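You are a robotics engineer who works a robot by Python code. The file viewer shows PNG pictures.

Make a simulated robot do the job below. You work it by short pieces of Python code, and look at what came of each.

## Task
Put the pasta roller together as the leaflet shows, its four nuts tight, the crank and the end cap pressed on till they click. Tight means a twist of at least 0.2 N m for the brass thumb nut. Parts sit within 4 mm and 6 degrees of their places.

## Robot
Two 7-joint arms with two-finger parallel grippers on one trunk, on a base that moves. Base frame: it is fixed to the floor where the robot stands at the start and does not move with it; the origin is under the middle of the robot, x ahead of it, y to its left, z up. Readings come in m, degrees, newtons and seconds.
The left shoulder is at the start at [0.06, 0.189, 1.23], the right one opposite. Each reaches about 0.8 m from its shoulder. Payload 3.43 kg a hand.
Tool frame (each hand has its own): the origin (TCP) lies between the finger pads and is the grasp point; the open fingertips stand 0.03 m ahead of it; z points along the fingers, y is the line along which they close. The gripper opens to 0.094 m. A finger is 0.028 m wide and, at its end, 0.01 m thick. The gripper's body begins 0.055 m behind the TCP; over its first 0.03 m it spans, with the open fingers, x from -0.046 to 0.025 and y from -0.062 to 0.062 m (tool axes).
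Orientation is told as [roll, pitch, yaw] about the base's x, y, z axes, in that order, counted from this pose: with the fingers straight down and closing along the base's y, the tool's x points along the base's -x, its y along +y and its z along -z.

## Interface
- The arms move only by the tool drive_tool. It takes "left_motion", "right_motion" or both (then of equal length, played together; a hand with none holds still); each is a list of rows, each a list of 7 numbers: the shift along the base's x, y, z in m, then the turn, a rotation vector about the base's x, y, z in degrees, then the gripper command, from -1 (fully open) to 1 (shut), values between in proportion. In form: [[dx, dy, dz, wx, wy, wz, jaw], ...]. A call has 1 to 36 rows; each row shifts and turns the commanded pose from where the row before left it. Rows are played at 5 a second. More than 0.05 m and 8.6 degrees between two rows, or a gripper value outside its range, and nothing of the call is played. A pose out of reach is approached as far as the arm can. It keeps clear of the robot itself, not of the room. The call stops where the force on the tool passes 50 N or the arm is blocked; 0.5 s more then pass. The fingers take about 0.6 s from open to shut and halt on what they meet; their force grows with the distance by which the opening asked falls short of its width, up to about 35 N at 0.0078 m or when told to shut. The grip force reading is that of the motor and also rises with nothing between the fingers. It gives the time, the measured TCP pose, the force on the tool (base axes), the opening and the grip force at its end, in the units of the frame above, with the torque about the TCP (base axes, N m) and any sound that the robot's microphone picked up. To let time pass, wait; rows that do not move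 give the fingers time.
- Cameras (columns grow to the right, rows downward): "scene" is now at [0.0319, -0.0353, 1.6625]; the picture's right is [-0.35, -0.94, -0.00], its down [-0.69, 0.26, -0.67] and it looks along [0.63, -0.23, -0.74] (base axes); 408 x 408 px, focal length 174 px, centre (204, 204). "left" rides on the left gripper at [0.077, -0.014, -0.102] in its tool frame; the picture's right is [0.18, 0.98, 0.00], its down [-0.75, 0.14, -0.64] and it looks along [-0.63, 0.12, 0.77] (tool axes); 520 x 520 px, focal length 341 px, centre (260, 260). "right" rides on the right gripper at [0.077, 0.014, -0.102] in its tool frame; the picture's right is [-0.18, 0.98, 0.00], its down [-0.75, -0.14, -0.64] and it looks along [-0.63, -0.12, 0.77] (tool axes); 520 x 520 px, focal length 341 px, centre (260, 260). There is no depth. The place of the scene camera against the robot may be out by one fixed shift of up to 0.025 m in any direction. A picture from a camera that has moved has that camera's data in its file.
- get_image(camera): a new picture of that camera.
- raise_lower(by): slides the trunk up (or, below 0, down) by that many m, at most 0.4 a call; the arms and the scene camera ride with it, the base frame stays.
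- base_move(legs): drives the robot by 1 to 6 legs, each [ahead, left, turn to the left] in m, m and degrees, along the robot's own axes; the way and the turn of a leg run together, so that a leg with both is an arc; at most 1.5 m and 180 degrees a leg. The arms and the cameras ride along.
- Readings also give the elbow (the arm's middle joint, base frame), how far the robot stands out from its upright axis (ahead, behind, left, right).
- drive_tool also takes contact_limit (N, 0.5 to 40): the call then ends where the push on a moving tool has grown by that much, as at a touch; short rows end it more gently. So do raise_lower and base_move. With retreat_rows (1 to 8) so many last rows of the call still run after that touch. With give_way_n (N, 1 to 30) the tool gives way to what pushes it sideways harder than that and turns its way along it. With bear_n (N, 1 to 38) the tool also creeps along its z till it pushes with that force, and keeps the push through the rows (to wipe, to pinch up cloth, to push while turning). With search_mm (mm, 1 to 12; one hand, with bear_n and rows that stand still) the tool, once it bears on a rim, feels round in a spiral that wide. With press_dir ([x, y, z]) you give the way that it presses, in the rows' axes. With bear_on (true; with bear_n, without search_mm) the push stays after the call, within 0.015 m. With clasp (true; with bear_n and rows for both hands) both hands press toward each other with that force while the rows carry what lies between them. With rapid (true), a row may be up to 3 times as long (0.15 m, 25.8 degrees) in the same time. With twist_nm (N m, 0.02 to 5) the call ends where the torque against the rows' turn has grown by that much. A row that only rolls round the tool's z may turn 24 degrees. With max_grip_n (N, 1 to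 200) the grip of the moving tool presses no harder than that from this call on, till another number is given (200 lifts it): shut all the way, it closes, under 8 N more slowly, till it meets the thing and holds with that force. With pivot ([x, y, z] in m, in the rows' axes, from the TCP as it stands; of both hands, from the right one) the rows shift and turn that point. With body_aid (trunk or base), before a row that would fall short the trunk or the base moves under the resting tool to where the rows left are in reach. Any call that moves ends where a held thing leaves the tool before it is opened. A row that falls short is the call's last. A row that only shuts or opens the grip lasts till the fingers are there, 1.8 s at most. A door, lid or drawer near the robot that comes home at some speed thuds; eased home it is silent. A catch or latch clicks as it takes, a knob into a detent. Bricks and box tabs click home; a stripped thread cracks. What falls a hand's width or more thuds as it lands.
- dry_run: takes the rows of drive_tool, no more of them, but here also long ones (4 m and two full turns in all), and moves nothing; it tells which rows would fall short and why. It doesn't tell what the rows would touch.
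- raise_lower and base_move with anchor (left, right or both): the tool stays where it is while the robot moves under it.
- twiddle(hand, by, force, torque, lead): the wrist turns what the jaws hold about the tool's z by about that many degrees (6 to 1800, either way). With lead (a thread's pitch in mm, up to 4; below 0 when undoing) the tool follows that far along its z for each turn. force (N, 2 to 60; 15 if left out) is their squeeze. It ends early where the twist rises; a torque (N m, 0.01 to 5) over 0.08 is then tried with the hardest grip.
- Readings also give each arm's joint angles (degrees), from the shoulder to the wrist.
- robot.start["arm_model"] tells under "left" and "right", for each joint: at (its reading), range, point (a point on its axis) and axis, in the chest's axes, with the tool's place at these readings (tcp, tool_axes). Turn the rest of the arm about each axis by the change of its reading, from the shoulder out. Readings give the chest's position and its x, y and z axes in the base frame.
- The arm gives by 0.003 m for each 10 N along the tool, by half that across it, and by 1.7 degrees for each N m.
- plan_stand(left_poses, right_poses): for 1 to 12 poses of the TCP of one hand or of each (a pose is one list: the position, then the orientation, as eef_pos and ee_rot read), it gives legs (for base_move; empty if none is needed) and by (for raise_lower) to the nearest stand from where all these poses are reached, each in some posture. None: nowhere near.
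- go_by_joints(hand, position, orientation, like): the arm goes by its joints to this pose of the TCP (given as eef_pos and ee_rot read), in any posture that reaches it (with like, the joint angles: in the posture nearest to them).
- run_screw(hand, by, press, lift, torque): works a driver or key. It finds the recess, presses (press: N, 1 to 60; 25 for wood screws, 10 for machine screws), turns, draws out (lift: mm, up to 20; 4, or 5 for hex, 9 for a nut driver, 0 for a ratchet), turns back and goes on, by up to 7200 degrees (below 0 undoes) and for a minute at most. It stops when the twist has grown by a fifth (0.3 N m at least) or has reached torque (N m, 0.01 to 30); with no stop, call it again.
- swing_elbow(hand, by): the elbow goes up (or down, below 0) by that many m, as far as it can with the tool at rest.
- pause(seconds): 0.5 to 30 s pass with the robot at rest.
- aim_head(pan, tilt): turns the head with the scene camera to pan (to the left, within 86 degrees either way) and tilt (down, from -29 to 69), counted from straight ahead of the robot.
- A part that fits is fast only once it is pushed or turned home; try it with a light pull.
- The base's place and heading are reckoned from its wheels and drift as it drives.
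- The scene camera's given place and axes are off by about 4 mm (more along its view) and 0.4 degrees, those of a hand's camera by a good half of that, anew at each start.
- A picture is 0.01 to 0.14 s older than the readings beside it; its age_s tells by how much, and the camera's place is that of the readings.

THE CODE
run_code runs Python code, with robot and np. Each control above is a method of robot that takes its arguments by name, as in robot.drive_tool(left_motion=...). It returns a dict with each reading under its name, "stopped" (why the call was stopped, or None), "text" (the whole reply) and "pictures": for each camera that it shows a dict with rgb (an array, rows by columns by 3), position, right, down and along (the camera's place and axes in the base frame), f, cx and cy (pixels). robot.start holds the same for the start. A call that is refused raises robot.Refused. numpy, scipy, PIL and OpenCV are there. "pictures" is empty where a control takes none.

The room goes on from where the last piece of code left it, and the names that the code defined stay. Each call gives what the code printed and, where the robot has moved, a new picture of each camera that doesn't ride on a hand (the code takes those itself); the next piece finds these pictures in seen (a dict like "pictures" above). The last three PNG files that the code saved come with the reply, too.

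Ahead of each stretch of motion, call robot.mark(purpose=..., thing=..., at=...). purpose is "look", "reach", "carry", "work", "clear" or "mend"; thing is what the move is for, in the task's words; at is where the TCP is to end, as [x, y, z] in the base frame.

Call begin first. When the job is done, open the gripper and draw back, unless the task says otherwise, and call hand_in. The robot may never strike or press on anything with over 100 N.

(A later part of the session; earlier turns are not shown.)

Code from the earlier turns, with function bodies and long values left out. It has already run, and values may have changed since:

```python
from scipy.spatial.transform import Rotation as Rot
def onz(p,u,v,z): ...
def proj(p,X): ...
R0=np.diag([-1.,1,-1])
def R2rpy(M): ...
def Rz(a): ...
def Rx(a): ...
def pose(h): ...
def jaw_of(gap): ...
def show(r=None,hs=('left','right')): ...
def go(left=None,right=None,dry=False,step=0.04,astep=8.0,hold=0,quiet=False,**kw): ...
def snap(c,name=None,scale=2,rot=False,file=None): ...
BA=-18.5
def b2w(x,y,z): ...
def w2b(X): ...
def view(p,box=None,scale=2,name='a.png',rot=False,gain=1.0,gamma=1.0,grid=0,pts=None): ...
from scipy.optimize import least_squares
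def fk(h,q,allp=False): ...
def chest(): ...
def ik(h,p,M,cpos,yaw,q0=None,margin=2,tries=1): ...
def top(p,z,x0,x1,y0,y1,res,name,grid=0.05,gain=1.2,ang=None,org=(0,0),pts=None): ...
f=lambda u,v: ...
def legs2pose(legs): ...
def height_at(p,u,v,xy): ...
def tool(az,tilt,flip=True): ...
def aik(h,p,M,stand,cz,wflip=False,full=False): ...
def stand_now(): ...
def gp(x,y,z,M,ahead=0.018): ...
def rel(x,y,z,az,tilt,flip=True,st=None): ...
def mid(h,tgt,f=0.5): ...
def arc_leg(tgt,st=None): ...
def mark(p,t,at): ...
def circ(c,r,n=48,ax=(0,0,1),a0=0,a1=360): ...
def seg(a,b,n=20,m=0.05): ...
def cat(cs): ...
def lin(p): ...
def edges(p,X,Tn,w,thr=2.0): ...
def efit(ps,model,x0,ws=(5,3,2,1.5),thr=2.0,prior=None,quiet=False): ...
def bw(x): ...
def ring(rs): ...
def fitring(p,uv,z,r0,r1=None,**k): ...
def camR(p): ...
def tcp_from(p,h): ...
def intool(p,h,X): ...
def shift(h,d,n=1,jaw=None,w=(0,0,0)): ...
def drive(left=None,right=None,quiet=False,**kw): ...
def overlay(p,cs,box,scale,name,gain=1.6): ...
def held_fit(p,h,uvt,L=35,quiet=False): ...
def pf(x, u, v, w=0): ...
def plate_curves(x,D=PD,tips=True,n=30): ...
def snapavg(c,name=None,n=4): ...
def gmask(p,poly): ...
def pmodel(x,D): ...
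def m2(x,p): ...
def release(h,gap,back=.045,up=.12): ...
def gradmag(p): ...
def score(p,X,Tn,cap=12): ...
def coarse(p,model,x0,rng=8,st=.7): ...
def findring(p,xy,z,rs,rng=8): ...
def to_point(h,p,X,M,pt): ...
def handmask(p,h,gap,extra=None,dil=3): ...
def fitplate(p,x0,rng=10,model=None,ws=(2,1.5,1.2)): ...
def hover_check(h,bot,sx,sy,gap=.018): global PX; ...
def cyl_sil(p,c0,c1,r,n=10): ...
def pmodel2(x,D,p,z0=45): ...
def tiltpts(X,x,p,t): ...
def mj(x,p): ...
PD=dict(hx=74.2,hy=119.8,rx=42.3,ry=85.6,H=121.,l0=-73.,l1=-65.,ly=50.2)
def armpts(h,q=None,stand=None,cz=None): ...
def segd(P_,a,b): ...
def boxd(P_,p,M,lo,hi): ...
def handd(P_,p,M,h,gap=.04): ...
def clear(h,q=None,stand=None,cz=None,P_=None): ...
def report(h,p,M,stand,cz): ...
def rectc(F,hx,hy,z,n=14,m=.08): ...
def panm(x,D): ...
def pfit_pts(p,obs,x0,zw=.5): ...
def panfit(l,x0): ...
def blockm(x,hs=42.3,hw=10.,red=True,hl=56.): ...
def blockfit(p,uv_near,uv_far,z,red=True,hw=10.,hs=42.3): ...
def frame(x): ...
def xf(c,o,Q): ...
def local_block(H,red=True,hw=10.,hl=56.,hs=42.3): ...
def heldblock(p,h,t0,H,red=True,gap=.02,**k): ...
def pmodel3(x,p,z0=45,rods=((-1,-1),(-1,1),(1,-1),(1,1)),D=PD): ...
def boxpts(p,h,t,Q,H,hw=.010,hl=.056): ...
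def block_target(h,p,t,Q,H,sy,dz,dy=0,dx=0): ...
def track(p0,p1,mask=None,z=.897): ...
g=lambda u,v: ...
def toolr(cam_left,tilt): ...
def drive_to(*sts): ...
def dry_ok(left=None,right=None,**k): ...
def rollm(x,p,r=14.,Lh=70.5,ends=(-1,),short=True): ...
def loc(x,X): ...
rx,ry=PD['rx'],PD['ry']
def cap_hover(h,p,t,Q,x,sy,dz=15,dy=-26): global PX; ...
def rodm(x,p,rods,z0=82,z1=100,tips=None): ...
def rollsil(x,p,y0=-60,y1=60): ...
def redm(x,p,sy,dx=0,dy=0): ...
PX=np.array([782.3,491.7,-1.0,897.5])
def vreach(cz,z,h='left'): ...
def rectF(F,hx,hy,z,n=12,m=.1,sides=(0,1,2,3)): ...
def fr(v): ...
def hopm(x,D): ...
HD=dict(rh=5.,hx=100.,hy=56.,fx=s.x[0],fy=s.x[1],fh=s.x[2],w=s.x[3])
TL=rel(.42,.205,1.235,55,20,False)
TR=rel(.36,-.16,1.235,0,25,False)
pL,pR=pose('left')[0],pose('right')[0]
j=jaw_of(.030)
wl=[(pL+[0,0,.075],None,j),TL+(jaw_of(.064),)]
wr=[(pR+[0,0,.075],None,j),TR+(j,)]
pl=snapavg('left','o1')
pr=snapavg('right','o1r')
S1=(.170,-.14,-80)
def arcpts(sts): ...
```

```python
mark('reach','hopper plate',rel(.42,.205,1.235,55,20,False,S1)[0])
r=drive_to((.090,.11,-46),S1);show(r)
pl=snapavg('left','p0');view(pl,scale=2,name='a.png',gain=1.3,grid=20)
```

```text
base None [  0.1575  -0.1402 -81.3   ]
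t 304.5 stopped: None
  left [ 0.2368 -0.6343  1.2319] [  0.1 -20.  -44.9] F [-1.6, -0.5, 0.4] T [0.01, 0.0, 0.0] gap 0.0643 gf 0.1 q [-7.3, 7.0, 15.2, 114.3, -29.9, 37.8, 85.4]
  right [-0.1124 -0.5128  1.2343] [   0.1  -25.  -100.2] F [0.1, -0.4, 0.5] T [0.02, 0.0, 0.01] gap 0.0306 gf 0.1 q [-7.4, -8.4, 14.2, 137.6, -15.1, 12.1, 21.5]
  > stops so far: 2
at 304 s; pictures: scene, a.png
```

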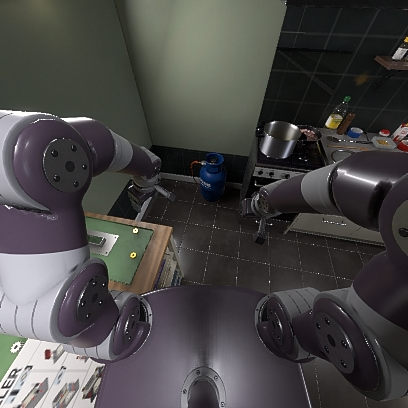

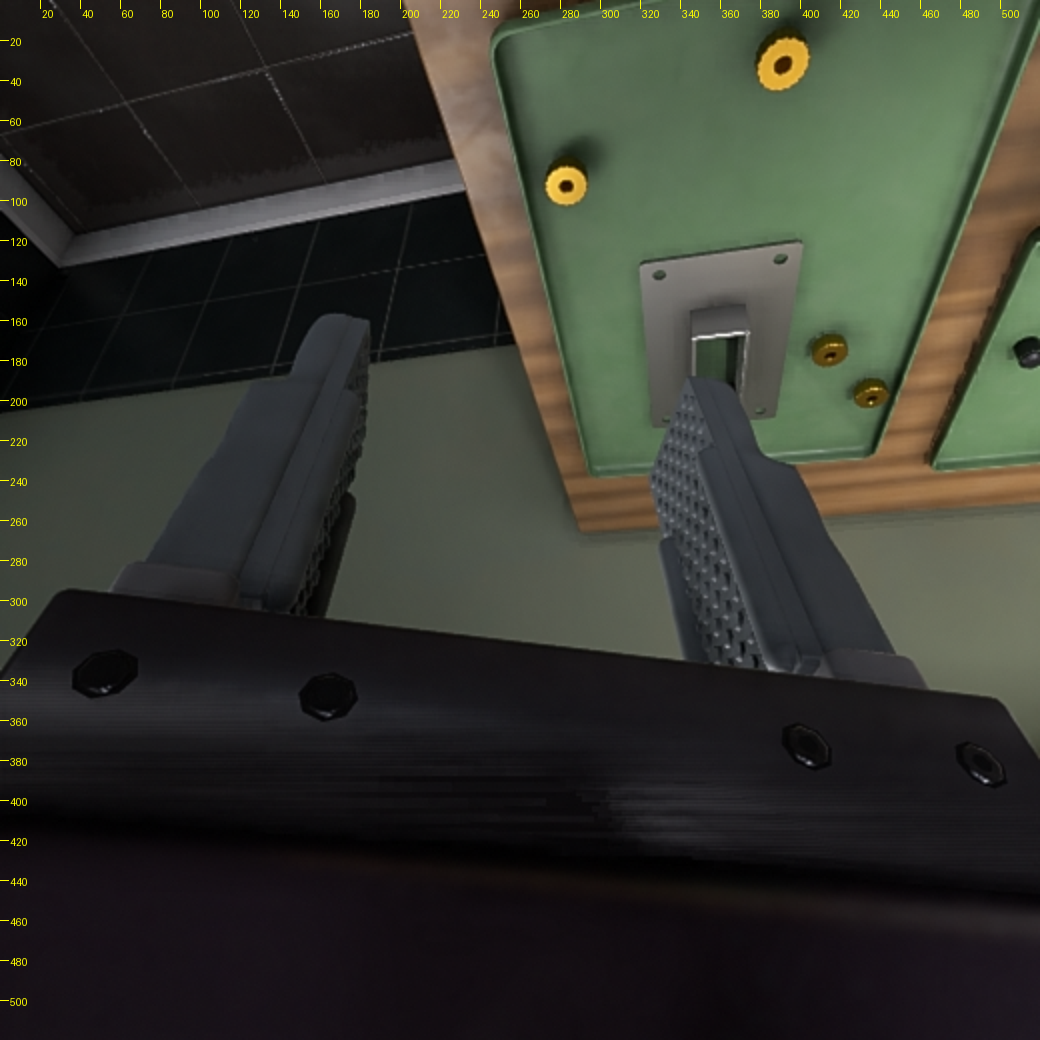

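```python
HD['rh']=4.6
xh=pfit_pts(pl,[((-ry,-rx,0),(329.3,137)),((-ry,rx,0),(390,129)),((ry,rx,0),(380.5,205)),((ry,-rx,0),(333,209.5))],[780,-470,-3,889],zw=2)
NUT=[w2b(onz(pl,u,v,.899)) for u,v in((283,92.5),(391.5,32),(414.5,177),(436,199))];print(np.round(NUT,4))
def hop_grip(x,up=0):
    M=tool(x[2],0,False);return pf(x,-27,0,35.3+up),M
ph,Mh=hop_grip(xh,55);print(w2b(ph));report('left',*hop_grip(xh),stand_now(),1.306)
p0,M0=pose('left')
if dry_ok(left=[(ph,Mh,jaw_of(.064))]):
    mark('reach','hopper plate',hop_grip(xh)[0]);go(left=[(ph,Mh,jaw_of(.064))])
    pl=snapavg('left','p1');overlay(pl,hopm(xh,HD),(0,0,520,340),2.3,'a.png',1.1)
```

```text
pts fit [ 760.57 -476.94   -3.94  888.96] res [-0.2 -0.3  0.1 -0.4 -0.1  0.7  0.2  0.4 -0.1]
[[ 0.5813 -0.5611  0.899 ]
 [ 0.5417 -0.4327  0.899 ]
 [ 0.774  -0.3905  0.899 ]
 [ 0.8372 -0.3511  0.899 ]]
[ 0.7336 -0.4751  0.9793]
left slope 38 .. 59 clear 0.098 .. 0.151 best (23.0, array([43., 74.,  7., 67., -0., 32., 35.])) {'fing': np.float64(0.243), 'body': np.float64(0.189), 'cam': np.float64(0.207)}
11 rows; every row is in reach
t 307.8 stopped: None
  left [ 0.5477 -0.6839  0.9796] [ -0.1  -0.3 -22.3] F [-0.6, -0.1, -0.1] T [-0.04, 0.0, 0.04] gap 0.0643 gf 0.0 q [42.8, 62.8, 11.2, 71.7, 0.0, 34.0, 34.8]
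  > left joints allow a turn about the tool's z of: [200.0, -130.0]
  > stops so far: 2
at 308 s; pictures: scene, a.png
```

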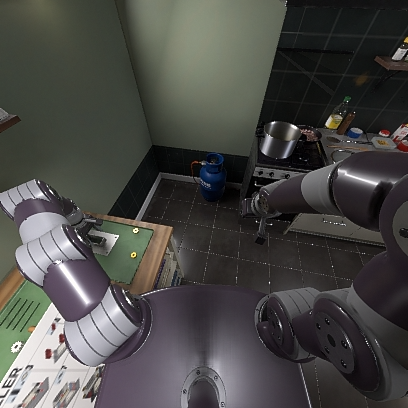

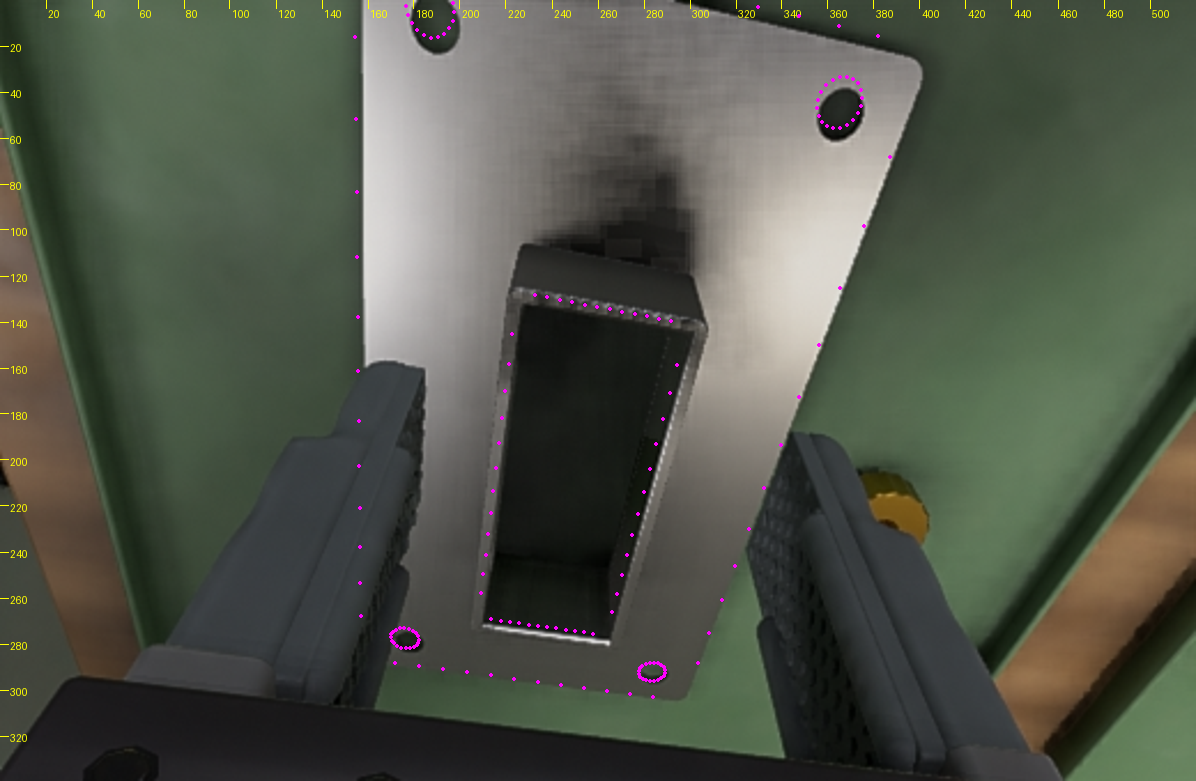

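```python
handmask(pl,'left',.064)
x=pfit_pts(pl,[((-ry,-rx,0),(189.5,10.5)),((-ry,rx,0),(365.5,49.5)),((ry,rx,0),(284,293)),((ry,-rx,0),(177.3,278.5))],xh,zw=.01)
v=efit(pl,lambda v,p:hopm(v[:4],dict(HD,rh=v[4],hx=v[5],hy=v[6],fx=v[7],fy=v[8],fh=v[9])),np.r_[x,4.6,97.8,56.5,HD['fx'],HD['fy'],HD['fh']],ws=(4,3,2,1.5))
HD.update(rh=v[4],hx=v[5],hy=v[6],fx=v[7],fy=v[8],fh=v[9]);xh=v[:4]
overlay(pl,hopm(xh,HD),(0,0,520,340),2.3,'a.png',1.1)
d,w=to_point('left',pl,pf(xh,-27,0,0),tool(xh[2],0,False),[0,0,.0355]);print(w2b(d)*1000,w)
```

```text
pts fit [ 762.77 -476.     -3.95  887.81] res [ 0.1 -0.6 -0.4  0.4  0.1  0.1  0.4  0.2 -0. ]
   fit [ 762.91 -475.73   -3.79  888.39    4.71   97.77   56.62   48.07   20.81   29.3 ] n 140 / 176 inl 137 med 0.1
[ -0.1229  -1.0106 -54.563 ] [0.1778 0.1539 0.1519]
at 308 s; pictures: a.png
```

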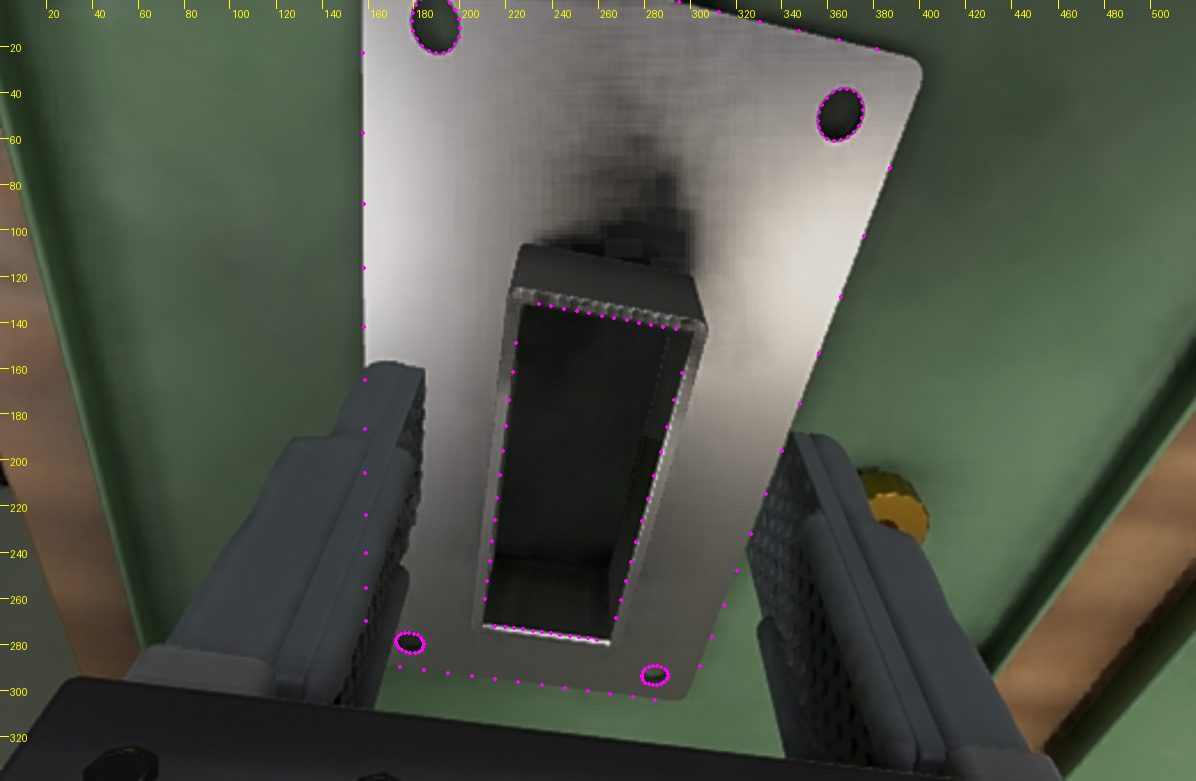

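```python
d,w=to_point('left',pl,pf(xh,-25,0,0),tool(xh[2],0,False),[0,0,.0355])
drive(left=shift('left',d,3,jaw_of(.058),w),quiet=True)
drive(left=shift('left',[0,0,0],1,1.0))
p1=snapavg('left','p2')
mark('carry','hopper plate',pose('left')[0]+[0,0,.02])
drive(left=shift('left',[0,0,.018],2,1.0)+shift('left',[0,0,0],1,1.0))
p2=snapavg('left','p3')
def hop_local(D):
    F=lambda u,v,w=0:np.array([u,v,w])/1000
    return cat([circ(F(a*ry,b*rx),D['rh']/1000,24) for a in(-1,) for b in(-1,1)]+rectF(F,D['hx'],D['hy'],0,20,.05)+rectF(F,D['fx']-D['w'],D['fy']-D['w'],D['fh']))
def heldhop(p,t0,Q0=None):
    a,B=tcp_from(p,'left');c=w2b(a+B@np.array(t0))*1000;yaw=np.degrees(np.arctan2(*w2b(B[:,1])[[1,0]]))-90
    handmask(p,'left',.041,dil=2);m=lambda x,p:xf(hop_local(HD),*frame(x))
    x=efit(p,m,[c[0],c[1],yaw,c[2],0,0],ws=(8,5,3,2,1.5),prior=[0,0,0,0,.2,.5]);o,Q=frame(x);return B.T@(o-a),B.T@Q,m(x,p)
for p in(p1,p2):
    tH,QH,cs=heldhop(p,[-.025,0,.0355]);print(tH*1000,np.degrees(Rot.from_matrix(QH@R0).as_rotvec()))
overlay(p2,cs,(0,0,520,340),2.3,'a.png',1.1)
```

```text
t 310.5 stopped: None
  left [ 0.5477 -0.6842  0.9244] [  0.    0.2 -22.4] F [-0.3, 1.1, 4.2] T [-0.09, 0.44, -0.1] gap 0.0412 gf 35.4 q [42.6, 71.8, 11.1, 64.7, 0.0, 32.5, 35.0]
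  > left joints allow a turn about the tool's z of: [200.0, -130.0]
  > stops so far: 2
t 311.5 stopped: None
  left [ 0.547  -0.6845  0.9424] [  0.2   0.4 -22.4] F [-0.1, 1.1, -1.7] T [0.07, 0.06, 0.01] gap 0.0412 gf 35.1 q [42.8, 68.8, 11.3, 66.9, 0.1, 33.3, 34.7]
  > left joints allow a turn about the tool's z of: [200.0, -130.0]
  > stops so far: 2
   fit [ 763.96 -475.64   -3.82  888.68    1.16   -1.25] n 99 / 176 inl 84 med 0.15
[-27.7703   0.4348  36.4882] [ 1.3522  1.0176 -0.0553]
   fit [ 765.04 -477.11   -4.02  905.16    1.98   -1.67] n 100 / 176 inl 87 med 0.23
[-27.6767   0.4153  36.92  ] [1.7519 1.6258 0.014 ]
at 312 s; pictures: scene, a.png
```

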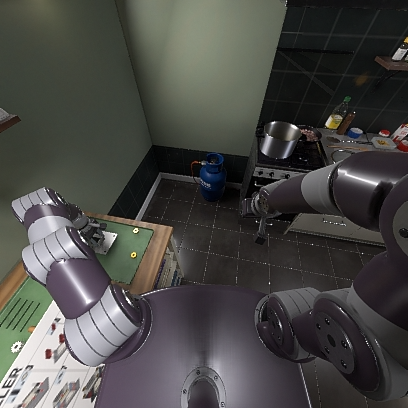

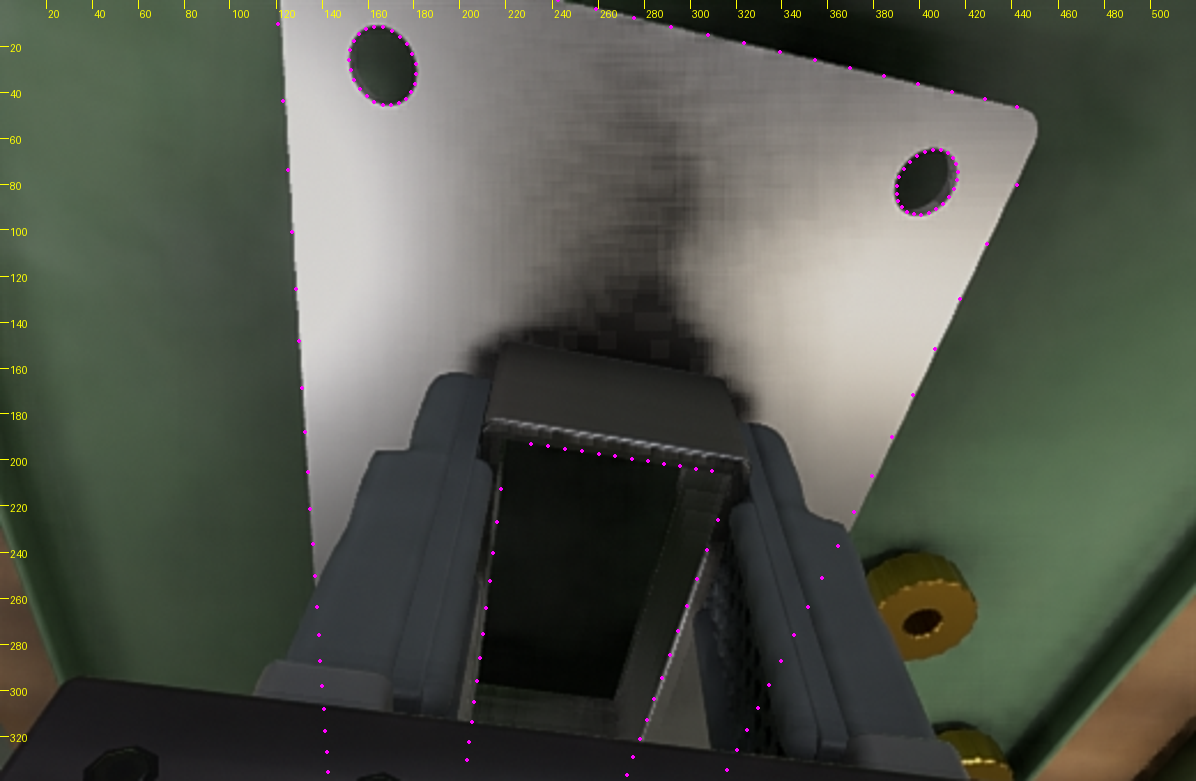

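```python
def hop_pose(x,dz,dx=0,dy=0):
    M=Rz(BA+x[2]+90)@QH.T;return pf(x,dx,dy,PD['H']+dz+3)-M@tH,M
S2=(.174,.285,-81.3)
hp=hop_pose(PX,25,-38);print(w2b(hp[0]),R2rpy(hp[1]));report('left',*hp,S2,1.306)
p0,M0=pose('left');st=stand_now()
cp=b2w(.775,-.20,1.09);report('left',cp,hp[1],st,1.306)
wl=[(p0+[0,0,.03],None,1),(b2w(.76,-.39,1.05),Rot.from_rotvec(Rot.from_matrix(hp[1]@M0.T).as_rotvec()*.55).as_matrix()@M0,1),(cp,hp[1],1)]
if dry_ok(left=wl):
    mark('carry','hopper plate',cp);go(left=wl,step=.035,astep=7)
    p2=snapavg('left','p4');t,Q,cs=heldhop(p2,tH);print(t*1000,np.degrees(Rot.from_matrix(Q@R0).as_rotvec()));overlay(p2,cs,(0,0,520,340),2,'a.png',1.1)
```

```text
[0.7453 0.4636 1.0841] [ 1.7522 -1.6257 70.4891]
left slope 37 .. 57 clear 0.25 .. 0.25 best (19.7, array([109.,  41.,  12.,  93.,  -4.,  35.,  64.])) {'fing': np.float64(0.301), 'body': np.float64(0.282), 'cam': np.float64(0.235)}
left slope 38 .. 57 clear 0.132 .. 0.132 best (20.1, array([ 77.,  48.,  -4., 103.,  -3.,  35.,  96.])) {'fing': np.float64(0.115), 'body': np.float64(0.091), 'cam': np.float64(0.149)}
14 rows; every row is in reach
t 315.1 stopped: None
  left [ 0.6711 -0.4369  1.0886] [ 1.7 -1.8 70.4] F [0.5, 0.4, -1.5] T [-0.03, 0.0, -0.02] gap 0.0412 gf 34.8 q [76.5, 37.2, 16.4, 92.4, -2.9, 35.7, 96.4]
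  > left joints allow a turn about the tool's z of: [260.0, -70.0]
  > stops so far: 2
   fit [ 775.25 -171.11   89.03 1055.1    -1.95    1.52] n 94 / 176 inl 91 med 0.17
[-27.8372   0.3518  35.3214] [ 0.207  -0.1105 -0.1345]
at 315 s; pictures: scene, a.png
```

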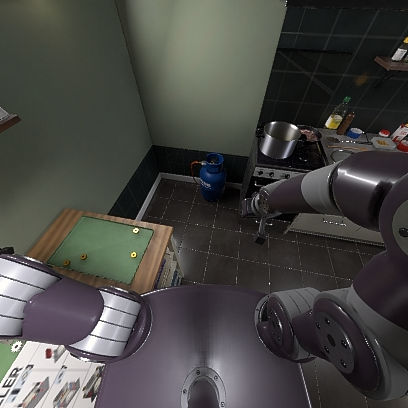

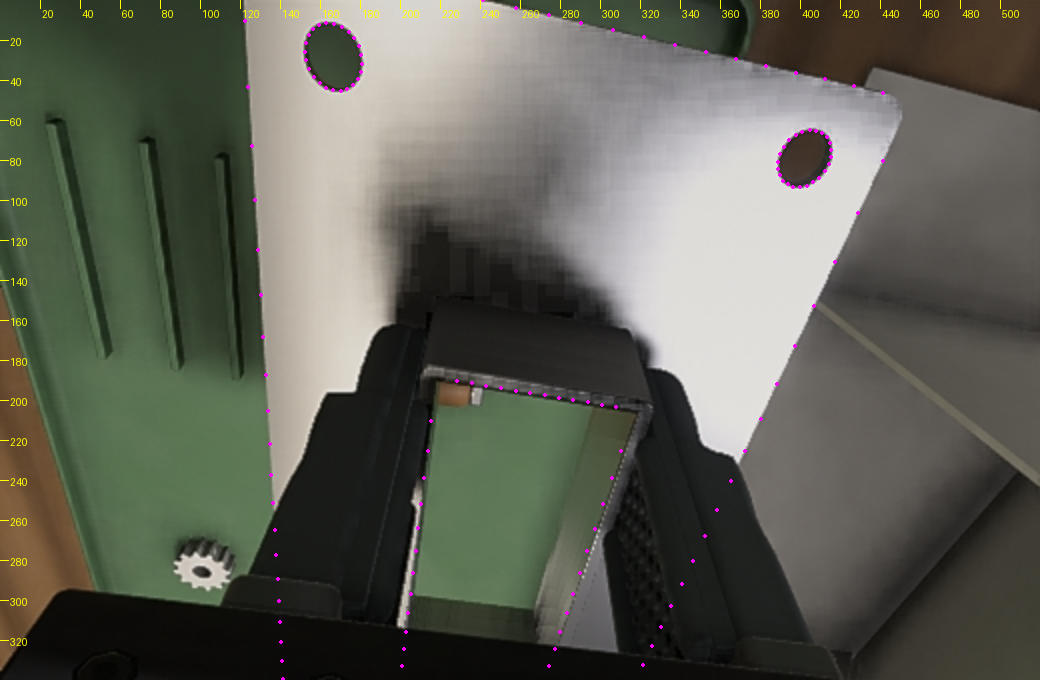

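```python
tH,QH=t,Q
mark('carry','hopper plate',hop_pose(PX,25,-38)[0])
r=drive_to(S2)
pl=snapavg('left','q0');overlay(pl,pmodel3(PX,pl,100),(0,0,520,340),2,'a.png',1.3)
```

```text
base None [  0.1754   0.2752 -81.5   ]
at 318 s; pictures: scene, a.png
```

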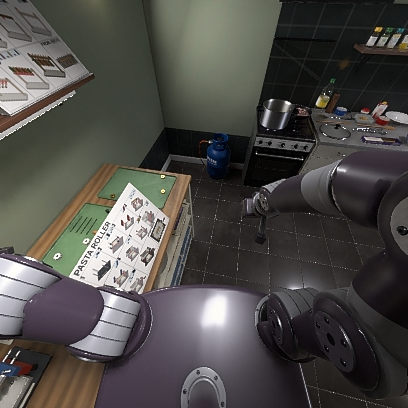

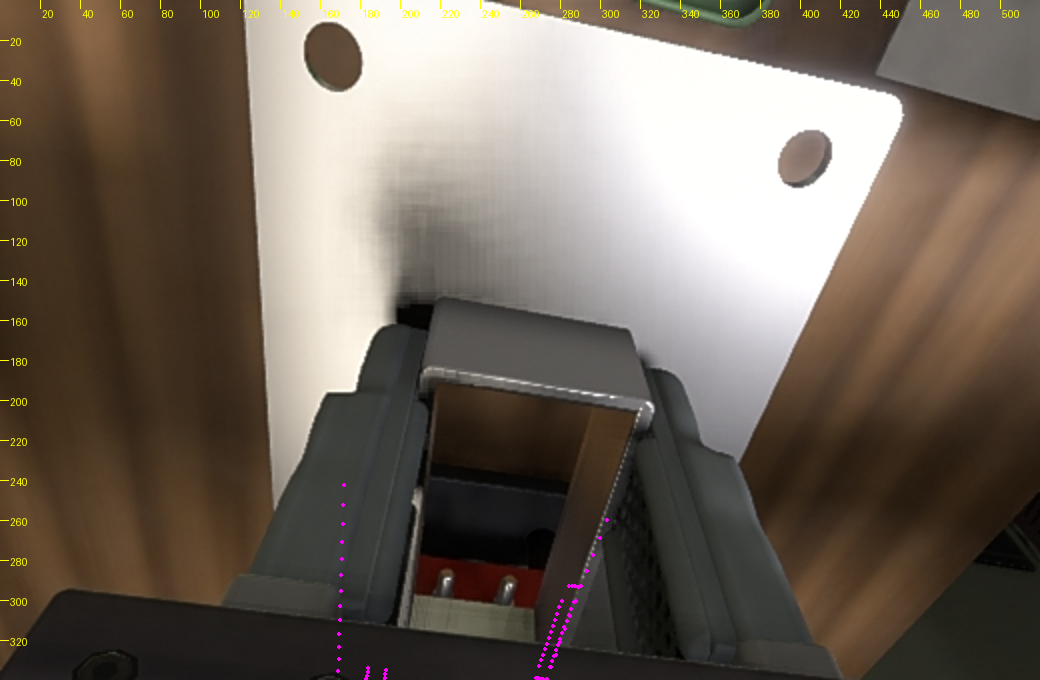

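```python
a=w2b(onz(pl,223,288,.9715))*1000;b=w2b(onz(pl,254.5,291.5,.9715))*1000;print(a,b,w2b(pf(PX,15,-126.5,74))*1000,w2b(pf(PX,-15,-126.5,74))*1000)
c=(a+b)/2-w2b(pf(PX,0,-126.5,74))*1000;PX=PX+np.array([c[0],c[1],0,0]);print(PX)
hp=hop_pose(PX,22,-36)
if dry_ok(left=[hp]):
    go(left=[hp],step=.035)
    pl=snapavg('left','q1');overlay(pl,pmodel3(PX,pl,100),(0,0,520,340),2.3,'a.png',1.3)
```

```text
[796.6297 366.7859 971.5   ] [767.2178 367.1622 971.5   ] [795.09   364.9575 971.5   ] [765.0946 365.4811 971.5   ]
[784.1315 493.4548  -1.     897.5   ]
7 rows; every row is in reach
t 319.7 stopped: None
  left [0.8552 0.2039 1.0805] [ 0.2  0.  70.3] F [0.1, 0.4, -2.8] T [-0.06, 0.01, 0.0] gap 0.0412 gf 35.2 q [112.3, 39.7, 16.6, 88.6, -0.1, 35.1, 58.0]
  > left joints allow a turn about the tool's z of: [230.0, -110.0]
  > stops so far: 2
at 320 s; pictures: scene, a.png
```

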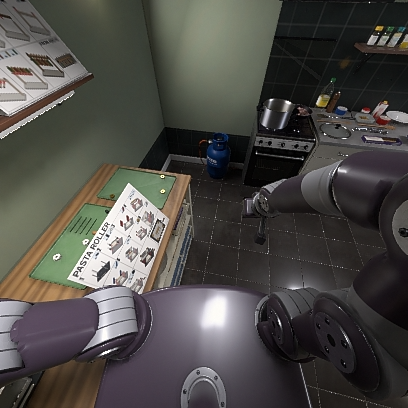

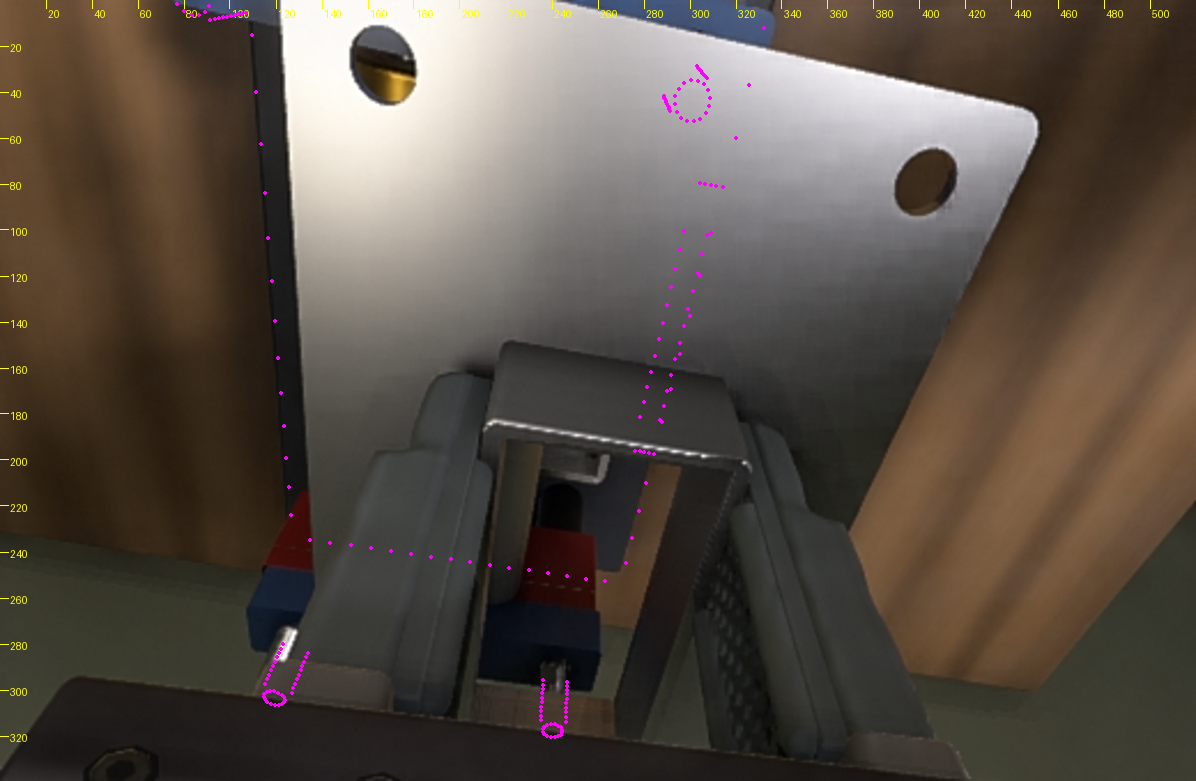

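```python
view(pl,(90,190,290,320),6.5,'a.png',gain=2.2,grid=10);view(pl,(60,0,360,60),4.5,'b.png',gain=1.6,grid=10)
```

```text
at 320 s; pictures: a.png, b.png
```

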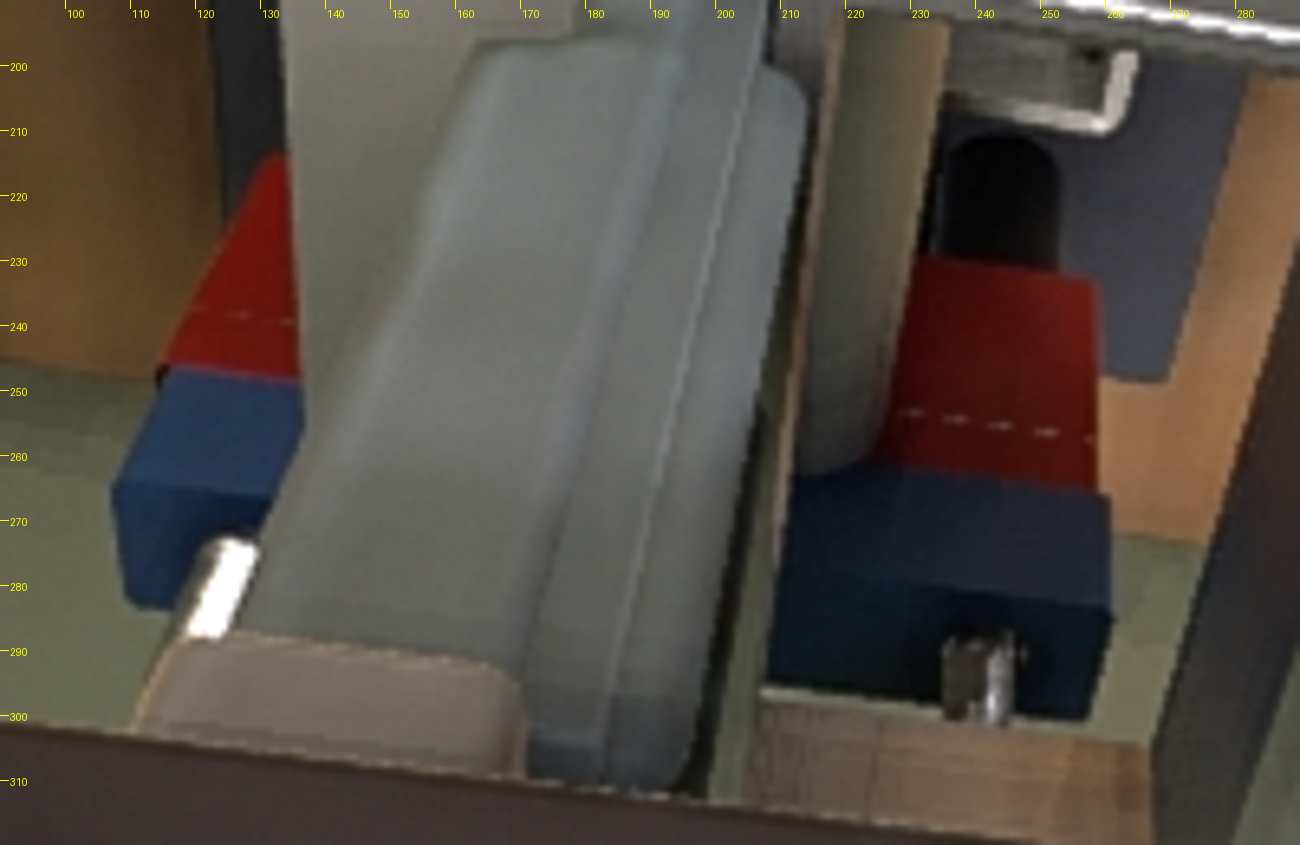

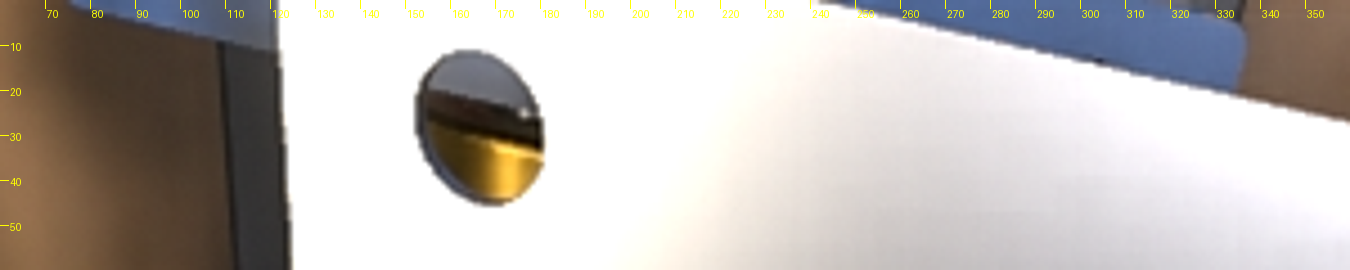

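```python
def line_res(p,A,B_,uv):
    a,b=proj(p,A),proj(p,B_);n=np.array([b[1]-a[1],a[0]-b[0]]);return (np.array(uv)-a)@n/np.linalg.norm(n)
hx,hy=PD['hx'],PD['hy']
def fr(x):
    F=lambda *a:pf(x,*a);r=[]
    for X,uv in[((-rx,ry,100),(240.5,290.7)),((rx,ry,100),(125,275.5)),((-hx,hy,0),(269.5,249))]: r+=list(proj(pl,F(*X))-uv)
    for A,B_,uvs in[((hx,-hy,0),(hx,hy,0),[(108.5,15),(112,58),(122,195)]),((-hx,-hy,0),(-hx,hy,0),[(281.5,202)]),
                  ((-56,-ry+10,100),(56,-ry+10,100),[(80,2),(120,11),(160,20.5)]),((-56,-ry-10,100),(56,-ry-10,100),[(320,2)]),((-56,-ry-10,100),(-56,-ry+10,100),[(335.3,17)])]:
        for uv in uvs: r.append(line_res(pl,F(*A),F(*B_),uv)*(0.5 if A[2]==100 else 1))
    r.append((x[3]-898)*.5);return np.array(r)
s=least_squares(fr,PX);print(s.x,s.fun.round(1));x3=s.x
M=Rz(BA+x3[2]+90)@QH.T;d,w=to_point('left',pl,pf(x3,0,0,PD['H']+3+4),M,tH);print(w2b(d)*1000,w)
```

```text
[784.8514 488.5187  -1.6338 897.5801] [-0.5  0.3  0.8  0.2 -0.9  1.4 -0.6 -0.2 -0.2 -0.1  0.2  0.2  0.3  0.6  1.4 -0.2]
[ 36.3468  -6.7612 -17.4297] [-0.1291  0.0305 -0.4987]
at 320 s; pictures: none, as the robot has not moved
```

```python
PX=x3
drive(left=shift('left',d,3,w=w))
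pl=snapavg('left','q2')
a,B=tcp_from(pl,'left')
tipc=cat([circ(pf(PX,s_*rx,-ry,PD['H']),.0031,16) for s_ in(-1,1)])
overlay(pl,tipc,(135,0,195,60),12,'a.png',1.3);overlay(pl,tipc,(372,50,432,110),12,'b.png',1.3);overlay(pl,pmodel3(PX,pl,100),(0,0,520,340),2.3,'c.png',1.3)
d,w=to_point('left',pl,pf(x3,0,0,PD['H']+3+4),M,tH);print(w2b(d)*1000,w)
```

```text
t 320.7 stopped: None
  left [0.8876 0.1861 1.0637] [ 0.   0.1 69.8] F [0.5, 0.5, -1.6] T [-0.05, 0.08, -0.02] gap 0.0412 gf 34.9 q [109.3, 46.4, 14.7, 81.1, 0.2, 37.8, 60.3]
  > left joints allow a turn about the tool's z of: [230.0, -110.0]
  > stops so far: 2
[ 0.2275 -0.1875 -0.4429] [-0.0253  0.2575 -0.007 ]
at 321 s; pictures: scene, a.png, b.png, c.png
```

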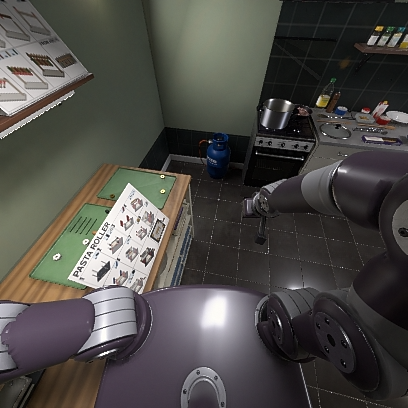

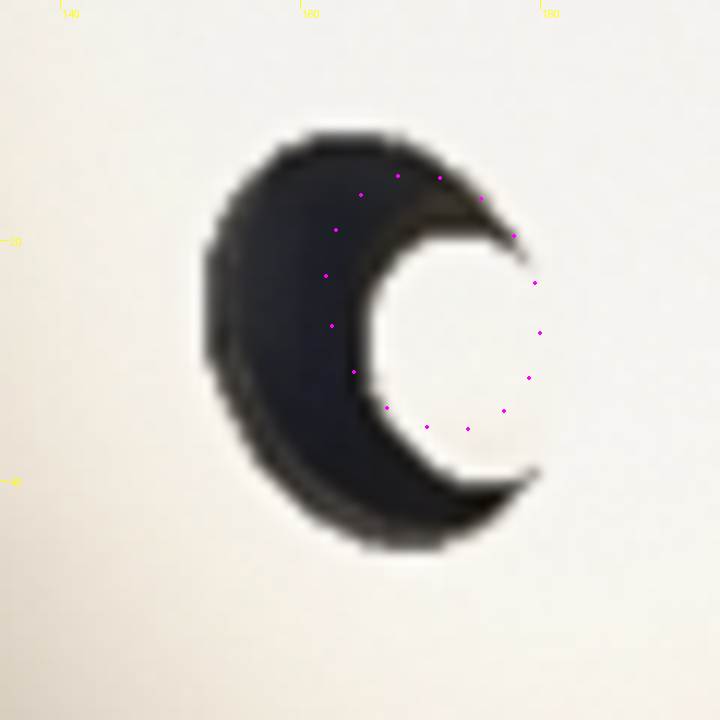

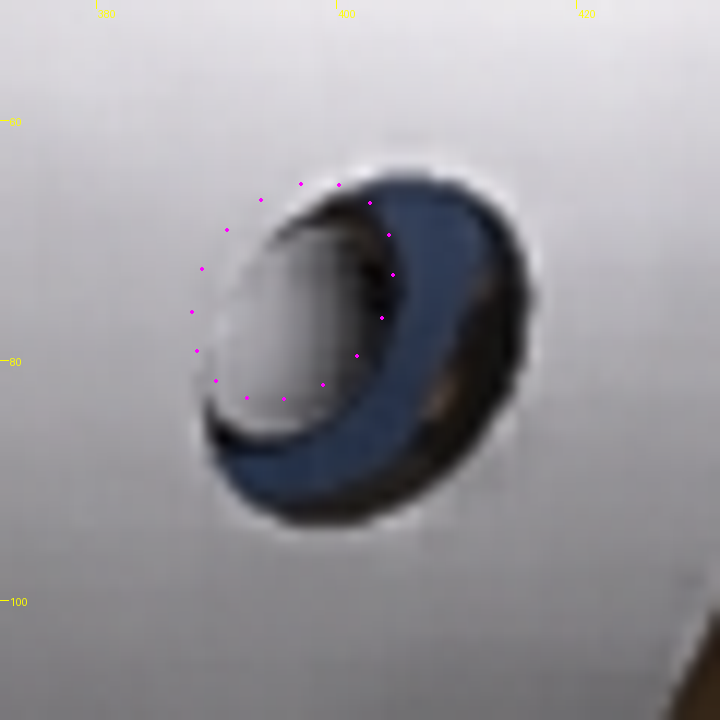

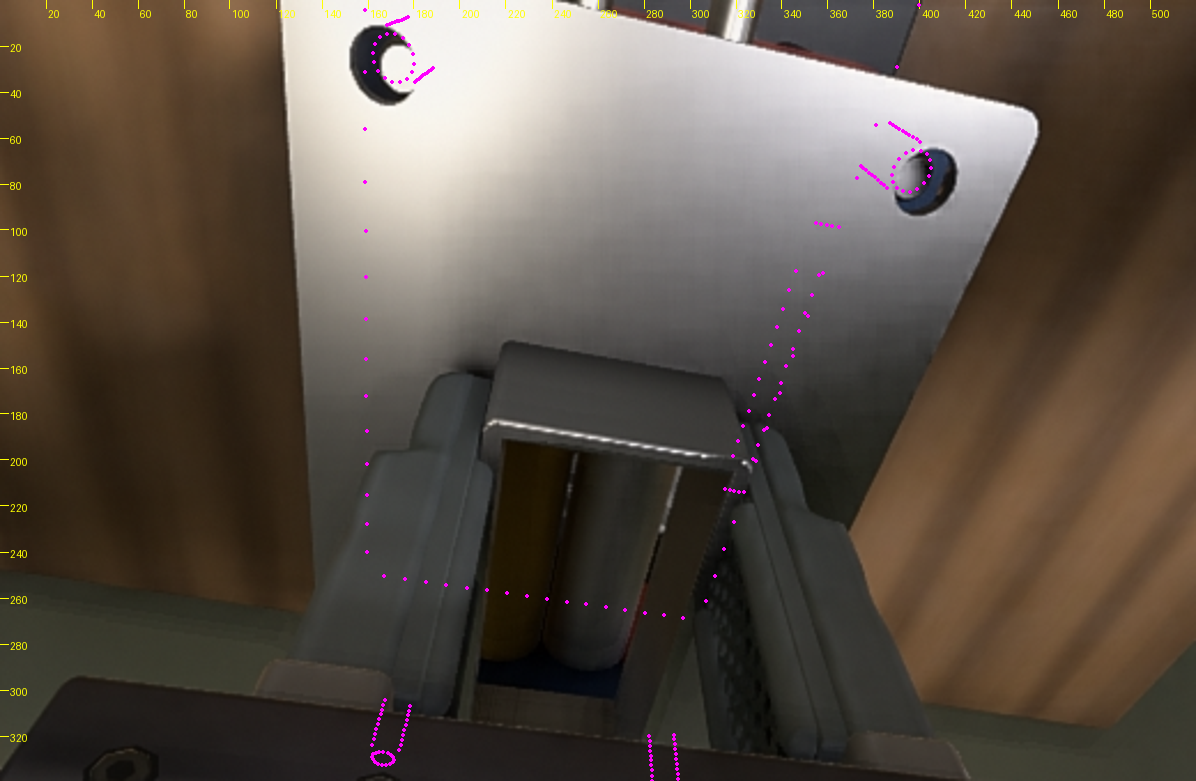

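```python
def fr(x): return np.r_[proj(pl,pf(x,rx,-ry,PD['H']))-(174.3,30),proj(pl,pf(x,-rx,-ry,PD['H']))-(395.3,77.3),(x[2]-x3[2])*2,(x[3]-x3[3])*.3]
s=least_squares(fr,x3);print(s.x,s.fun.round(1));x4=s.x
M=Rz(BA+x4[2]+90)@QH.T;d,w=to_point('left',pl,pf(x4,0,0,PD['H']+3+2),M,tH);print(w2b(d)*1000,w)
z0=pose('left')[0][2]+d[2]
mark('carry','hopper plate',pose('left')[0]+d+[0,0,-.0245])
r=drive(left=shift('left',d,1,w=w)+shift('left',[0,0,-.006],3)+shift('left',[0,0,-.022],5),contact_limit=6)
print((pose('left')[0][2]-z0)*1000)
pl3=snapavg('left','q3');view(pl3,(0,0,520,340),2.3,'a.png',gain=1.2)
```

```text
[783.9907 489.8756  -1.547  895.7944] [-0.1 -0.1  0.1  0.1  0.2 -0.5]
[-0.5911  1.1689 -4.2285] [-0.0255  0.2575  0.0798]
t 323.1 stopped: stopped in row 9 (left hand): the force on the tool changed by as much as was asked; the commanded pose now lies on the row's line, as far along as the tool got
  left [0.8904 0.1877 1.04  ] [ 0.5  0.4 69.8] F [-0.5, 0.1, -2.3] T [-0.05, 0.01, -0.02] gap 0.0412 gf 35.1 q [109.4, 49.9, 15.2, 78.8, 0.1, 36.6, 60.3]
  > left joints allow a turn about the tool's z of: [230.0, -110.0]
  > stops so far: 2
  > stopped in row 9 (left hand): the force on the tool changed by as much as was asked; the commanded pose now lies on the row's line, as far along as the tool got
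-19.471484471189406
at 323 s; pictures: scene, a.png
```

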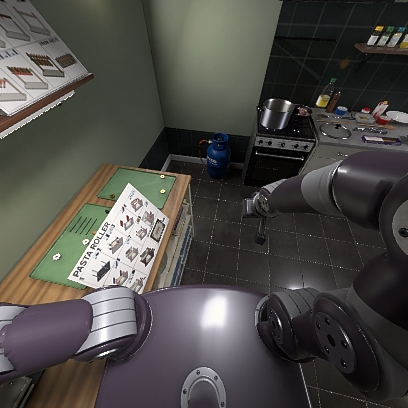

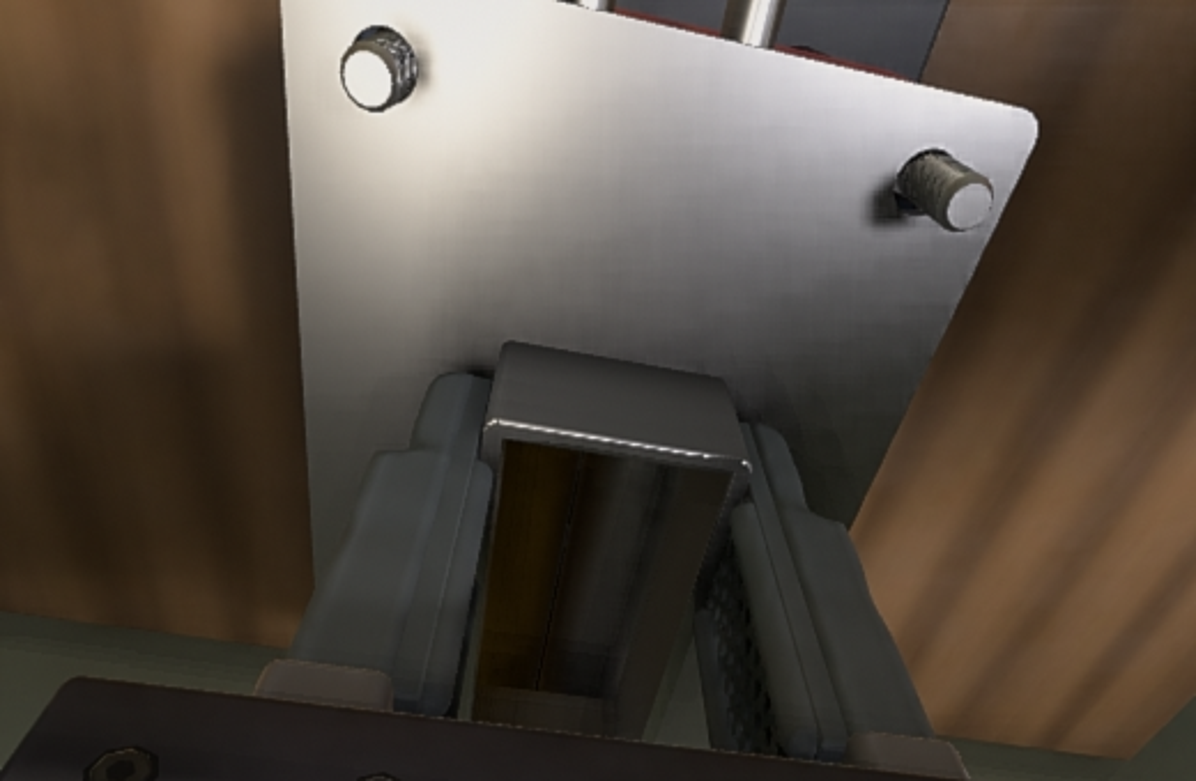

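```python
p0,M0=pose('left');j=jaw_of(.054)
mark('clear','hopper plate',p0+[0,0,.06])
drive(left=shift('left',[0,0,0],1,j),quiet=True)
go(left=[(p0+[0,0,.05],None,j),(p0+b2w(-.005,-.075,.075),tool(75,0,False),j)])
pl=snapavg('left','q4');view(pl,(0,0,520,340),2.3,'a.png',gain=1.2,grid=20)
```

```text
t 325.8 stopped: None
  left [0.8611 0.1206 1.1112] [-0.2 -0.1 56.7] F [-0.4, 0.2, -0.2] T [-0.01, 0.0, -0.01] gap 0.0544 gf 0.1 q [101.0, 34.6, 16.7, 91.0, 0.0, 37.2, 55.7]
  > left joints allow a turn about the tool's z of: [220.0, -110.0]
  > stops so far: 2
at 326 s; pictures: scene, a.png
```

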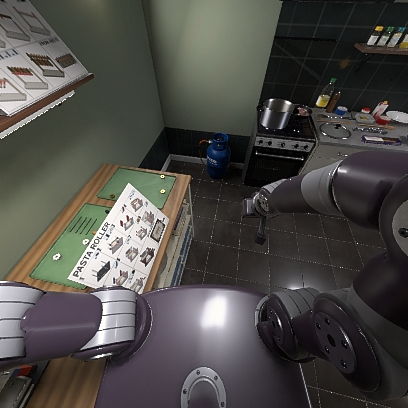

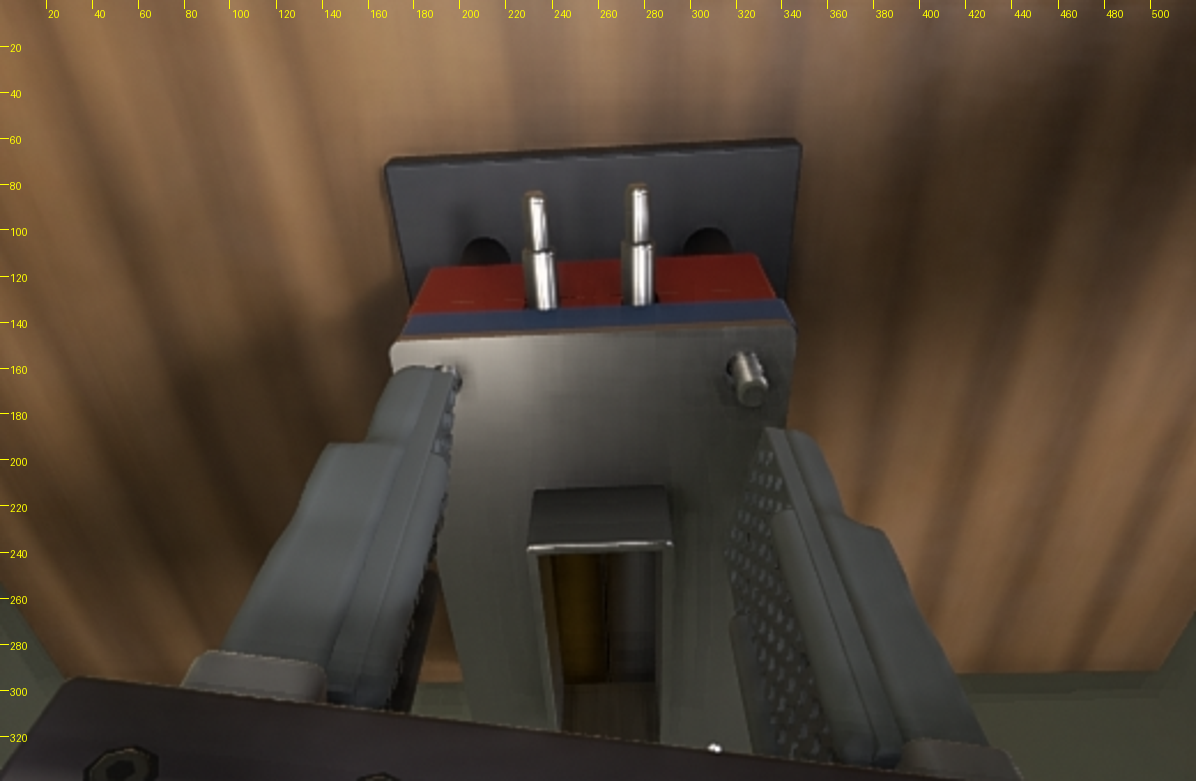

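```python
handmask(pl,'left',.054)
xb=pfit_pts(pl,[((hx,-hy,0),(167.5,72)),((-hx,-hy,0),(348.5,63.5))],PX,zw=.3)
m=lambda x,p:xf(cat(rectF(lambda u,v,w=0:np.array([u,v,w])/1000,HD['hx'],HD['hy'],0,30,.05,sides=(0,1,3))+rectF(lambda u,v,w=0:np.array([u,v,w])/1000,HD['fx']-HD['w'],HD['fy']-HD['w'],HD['fh'])),*frame(x))
x=efit(pl,m,[xb[0],xb[1],xb[2]+90,xb[3]+103,0,0],ws=(4,3,2,1.5),prior=[0,0,0,0,.2,.2]);print('plate top above base',x[3]-xb[3])
overlay(pl,m(x,pl),(140,40,380,340),4,'a.png',1.3)
view(pl,(290,170,400,290),9,'b.png',gain=2,grid=10)
```

```text
pts fit [785.01 487.88  -1.75 897.2 ] res [-0.1  0.   0.1  0.  -0.1]
   fit [ 782.94  490.42   89.95 1007.42   -7.86    1.41] n 63 / 138 inl 48 med 0.24
plate top above base 110.21822202452415
at 326 s; pictures: a.png, b.png
```

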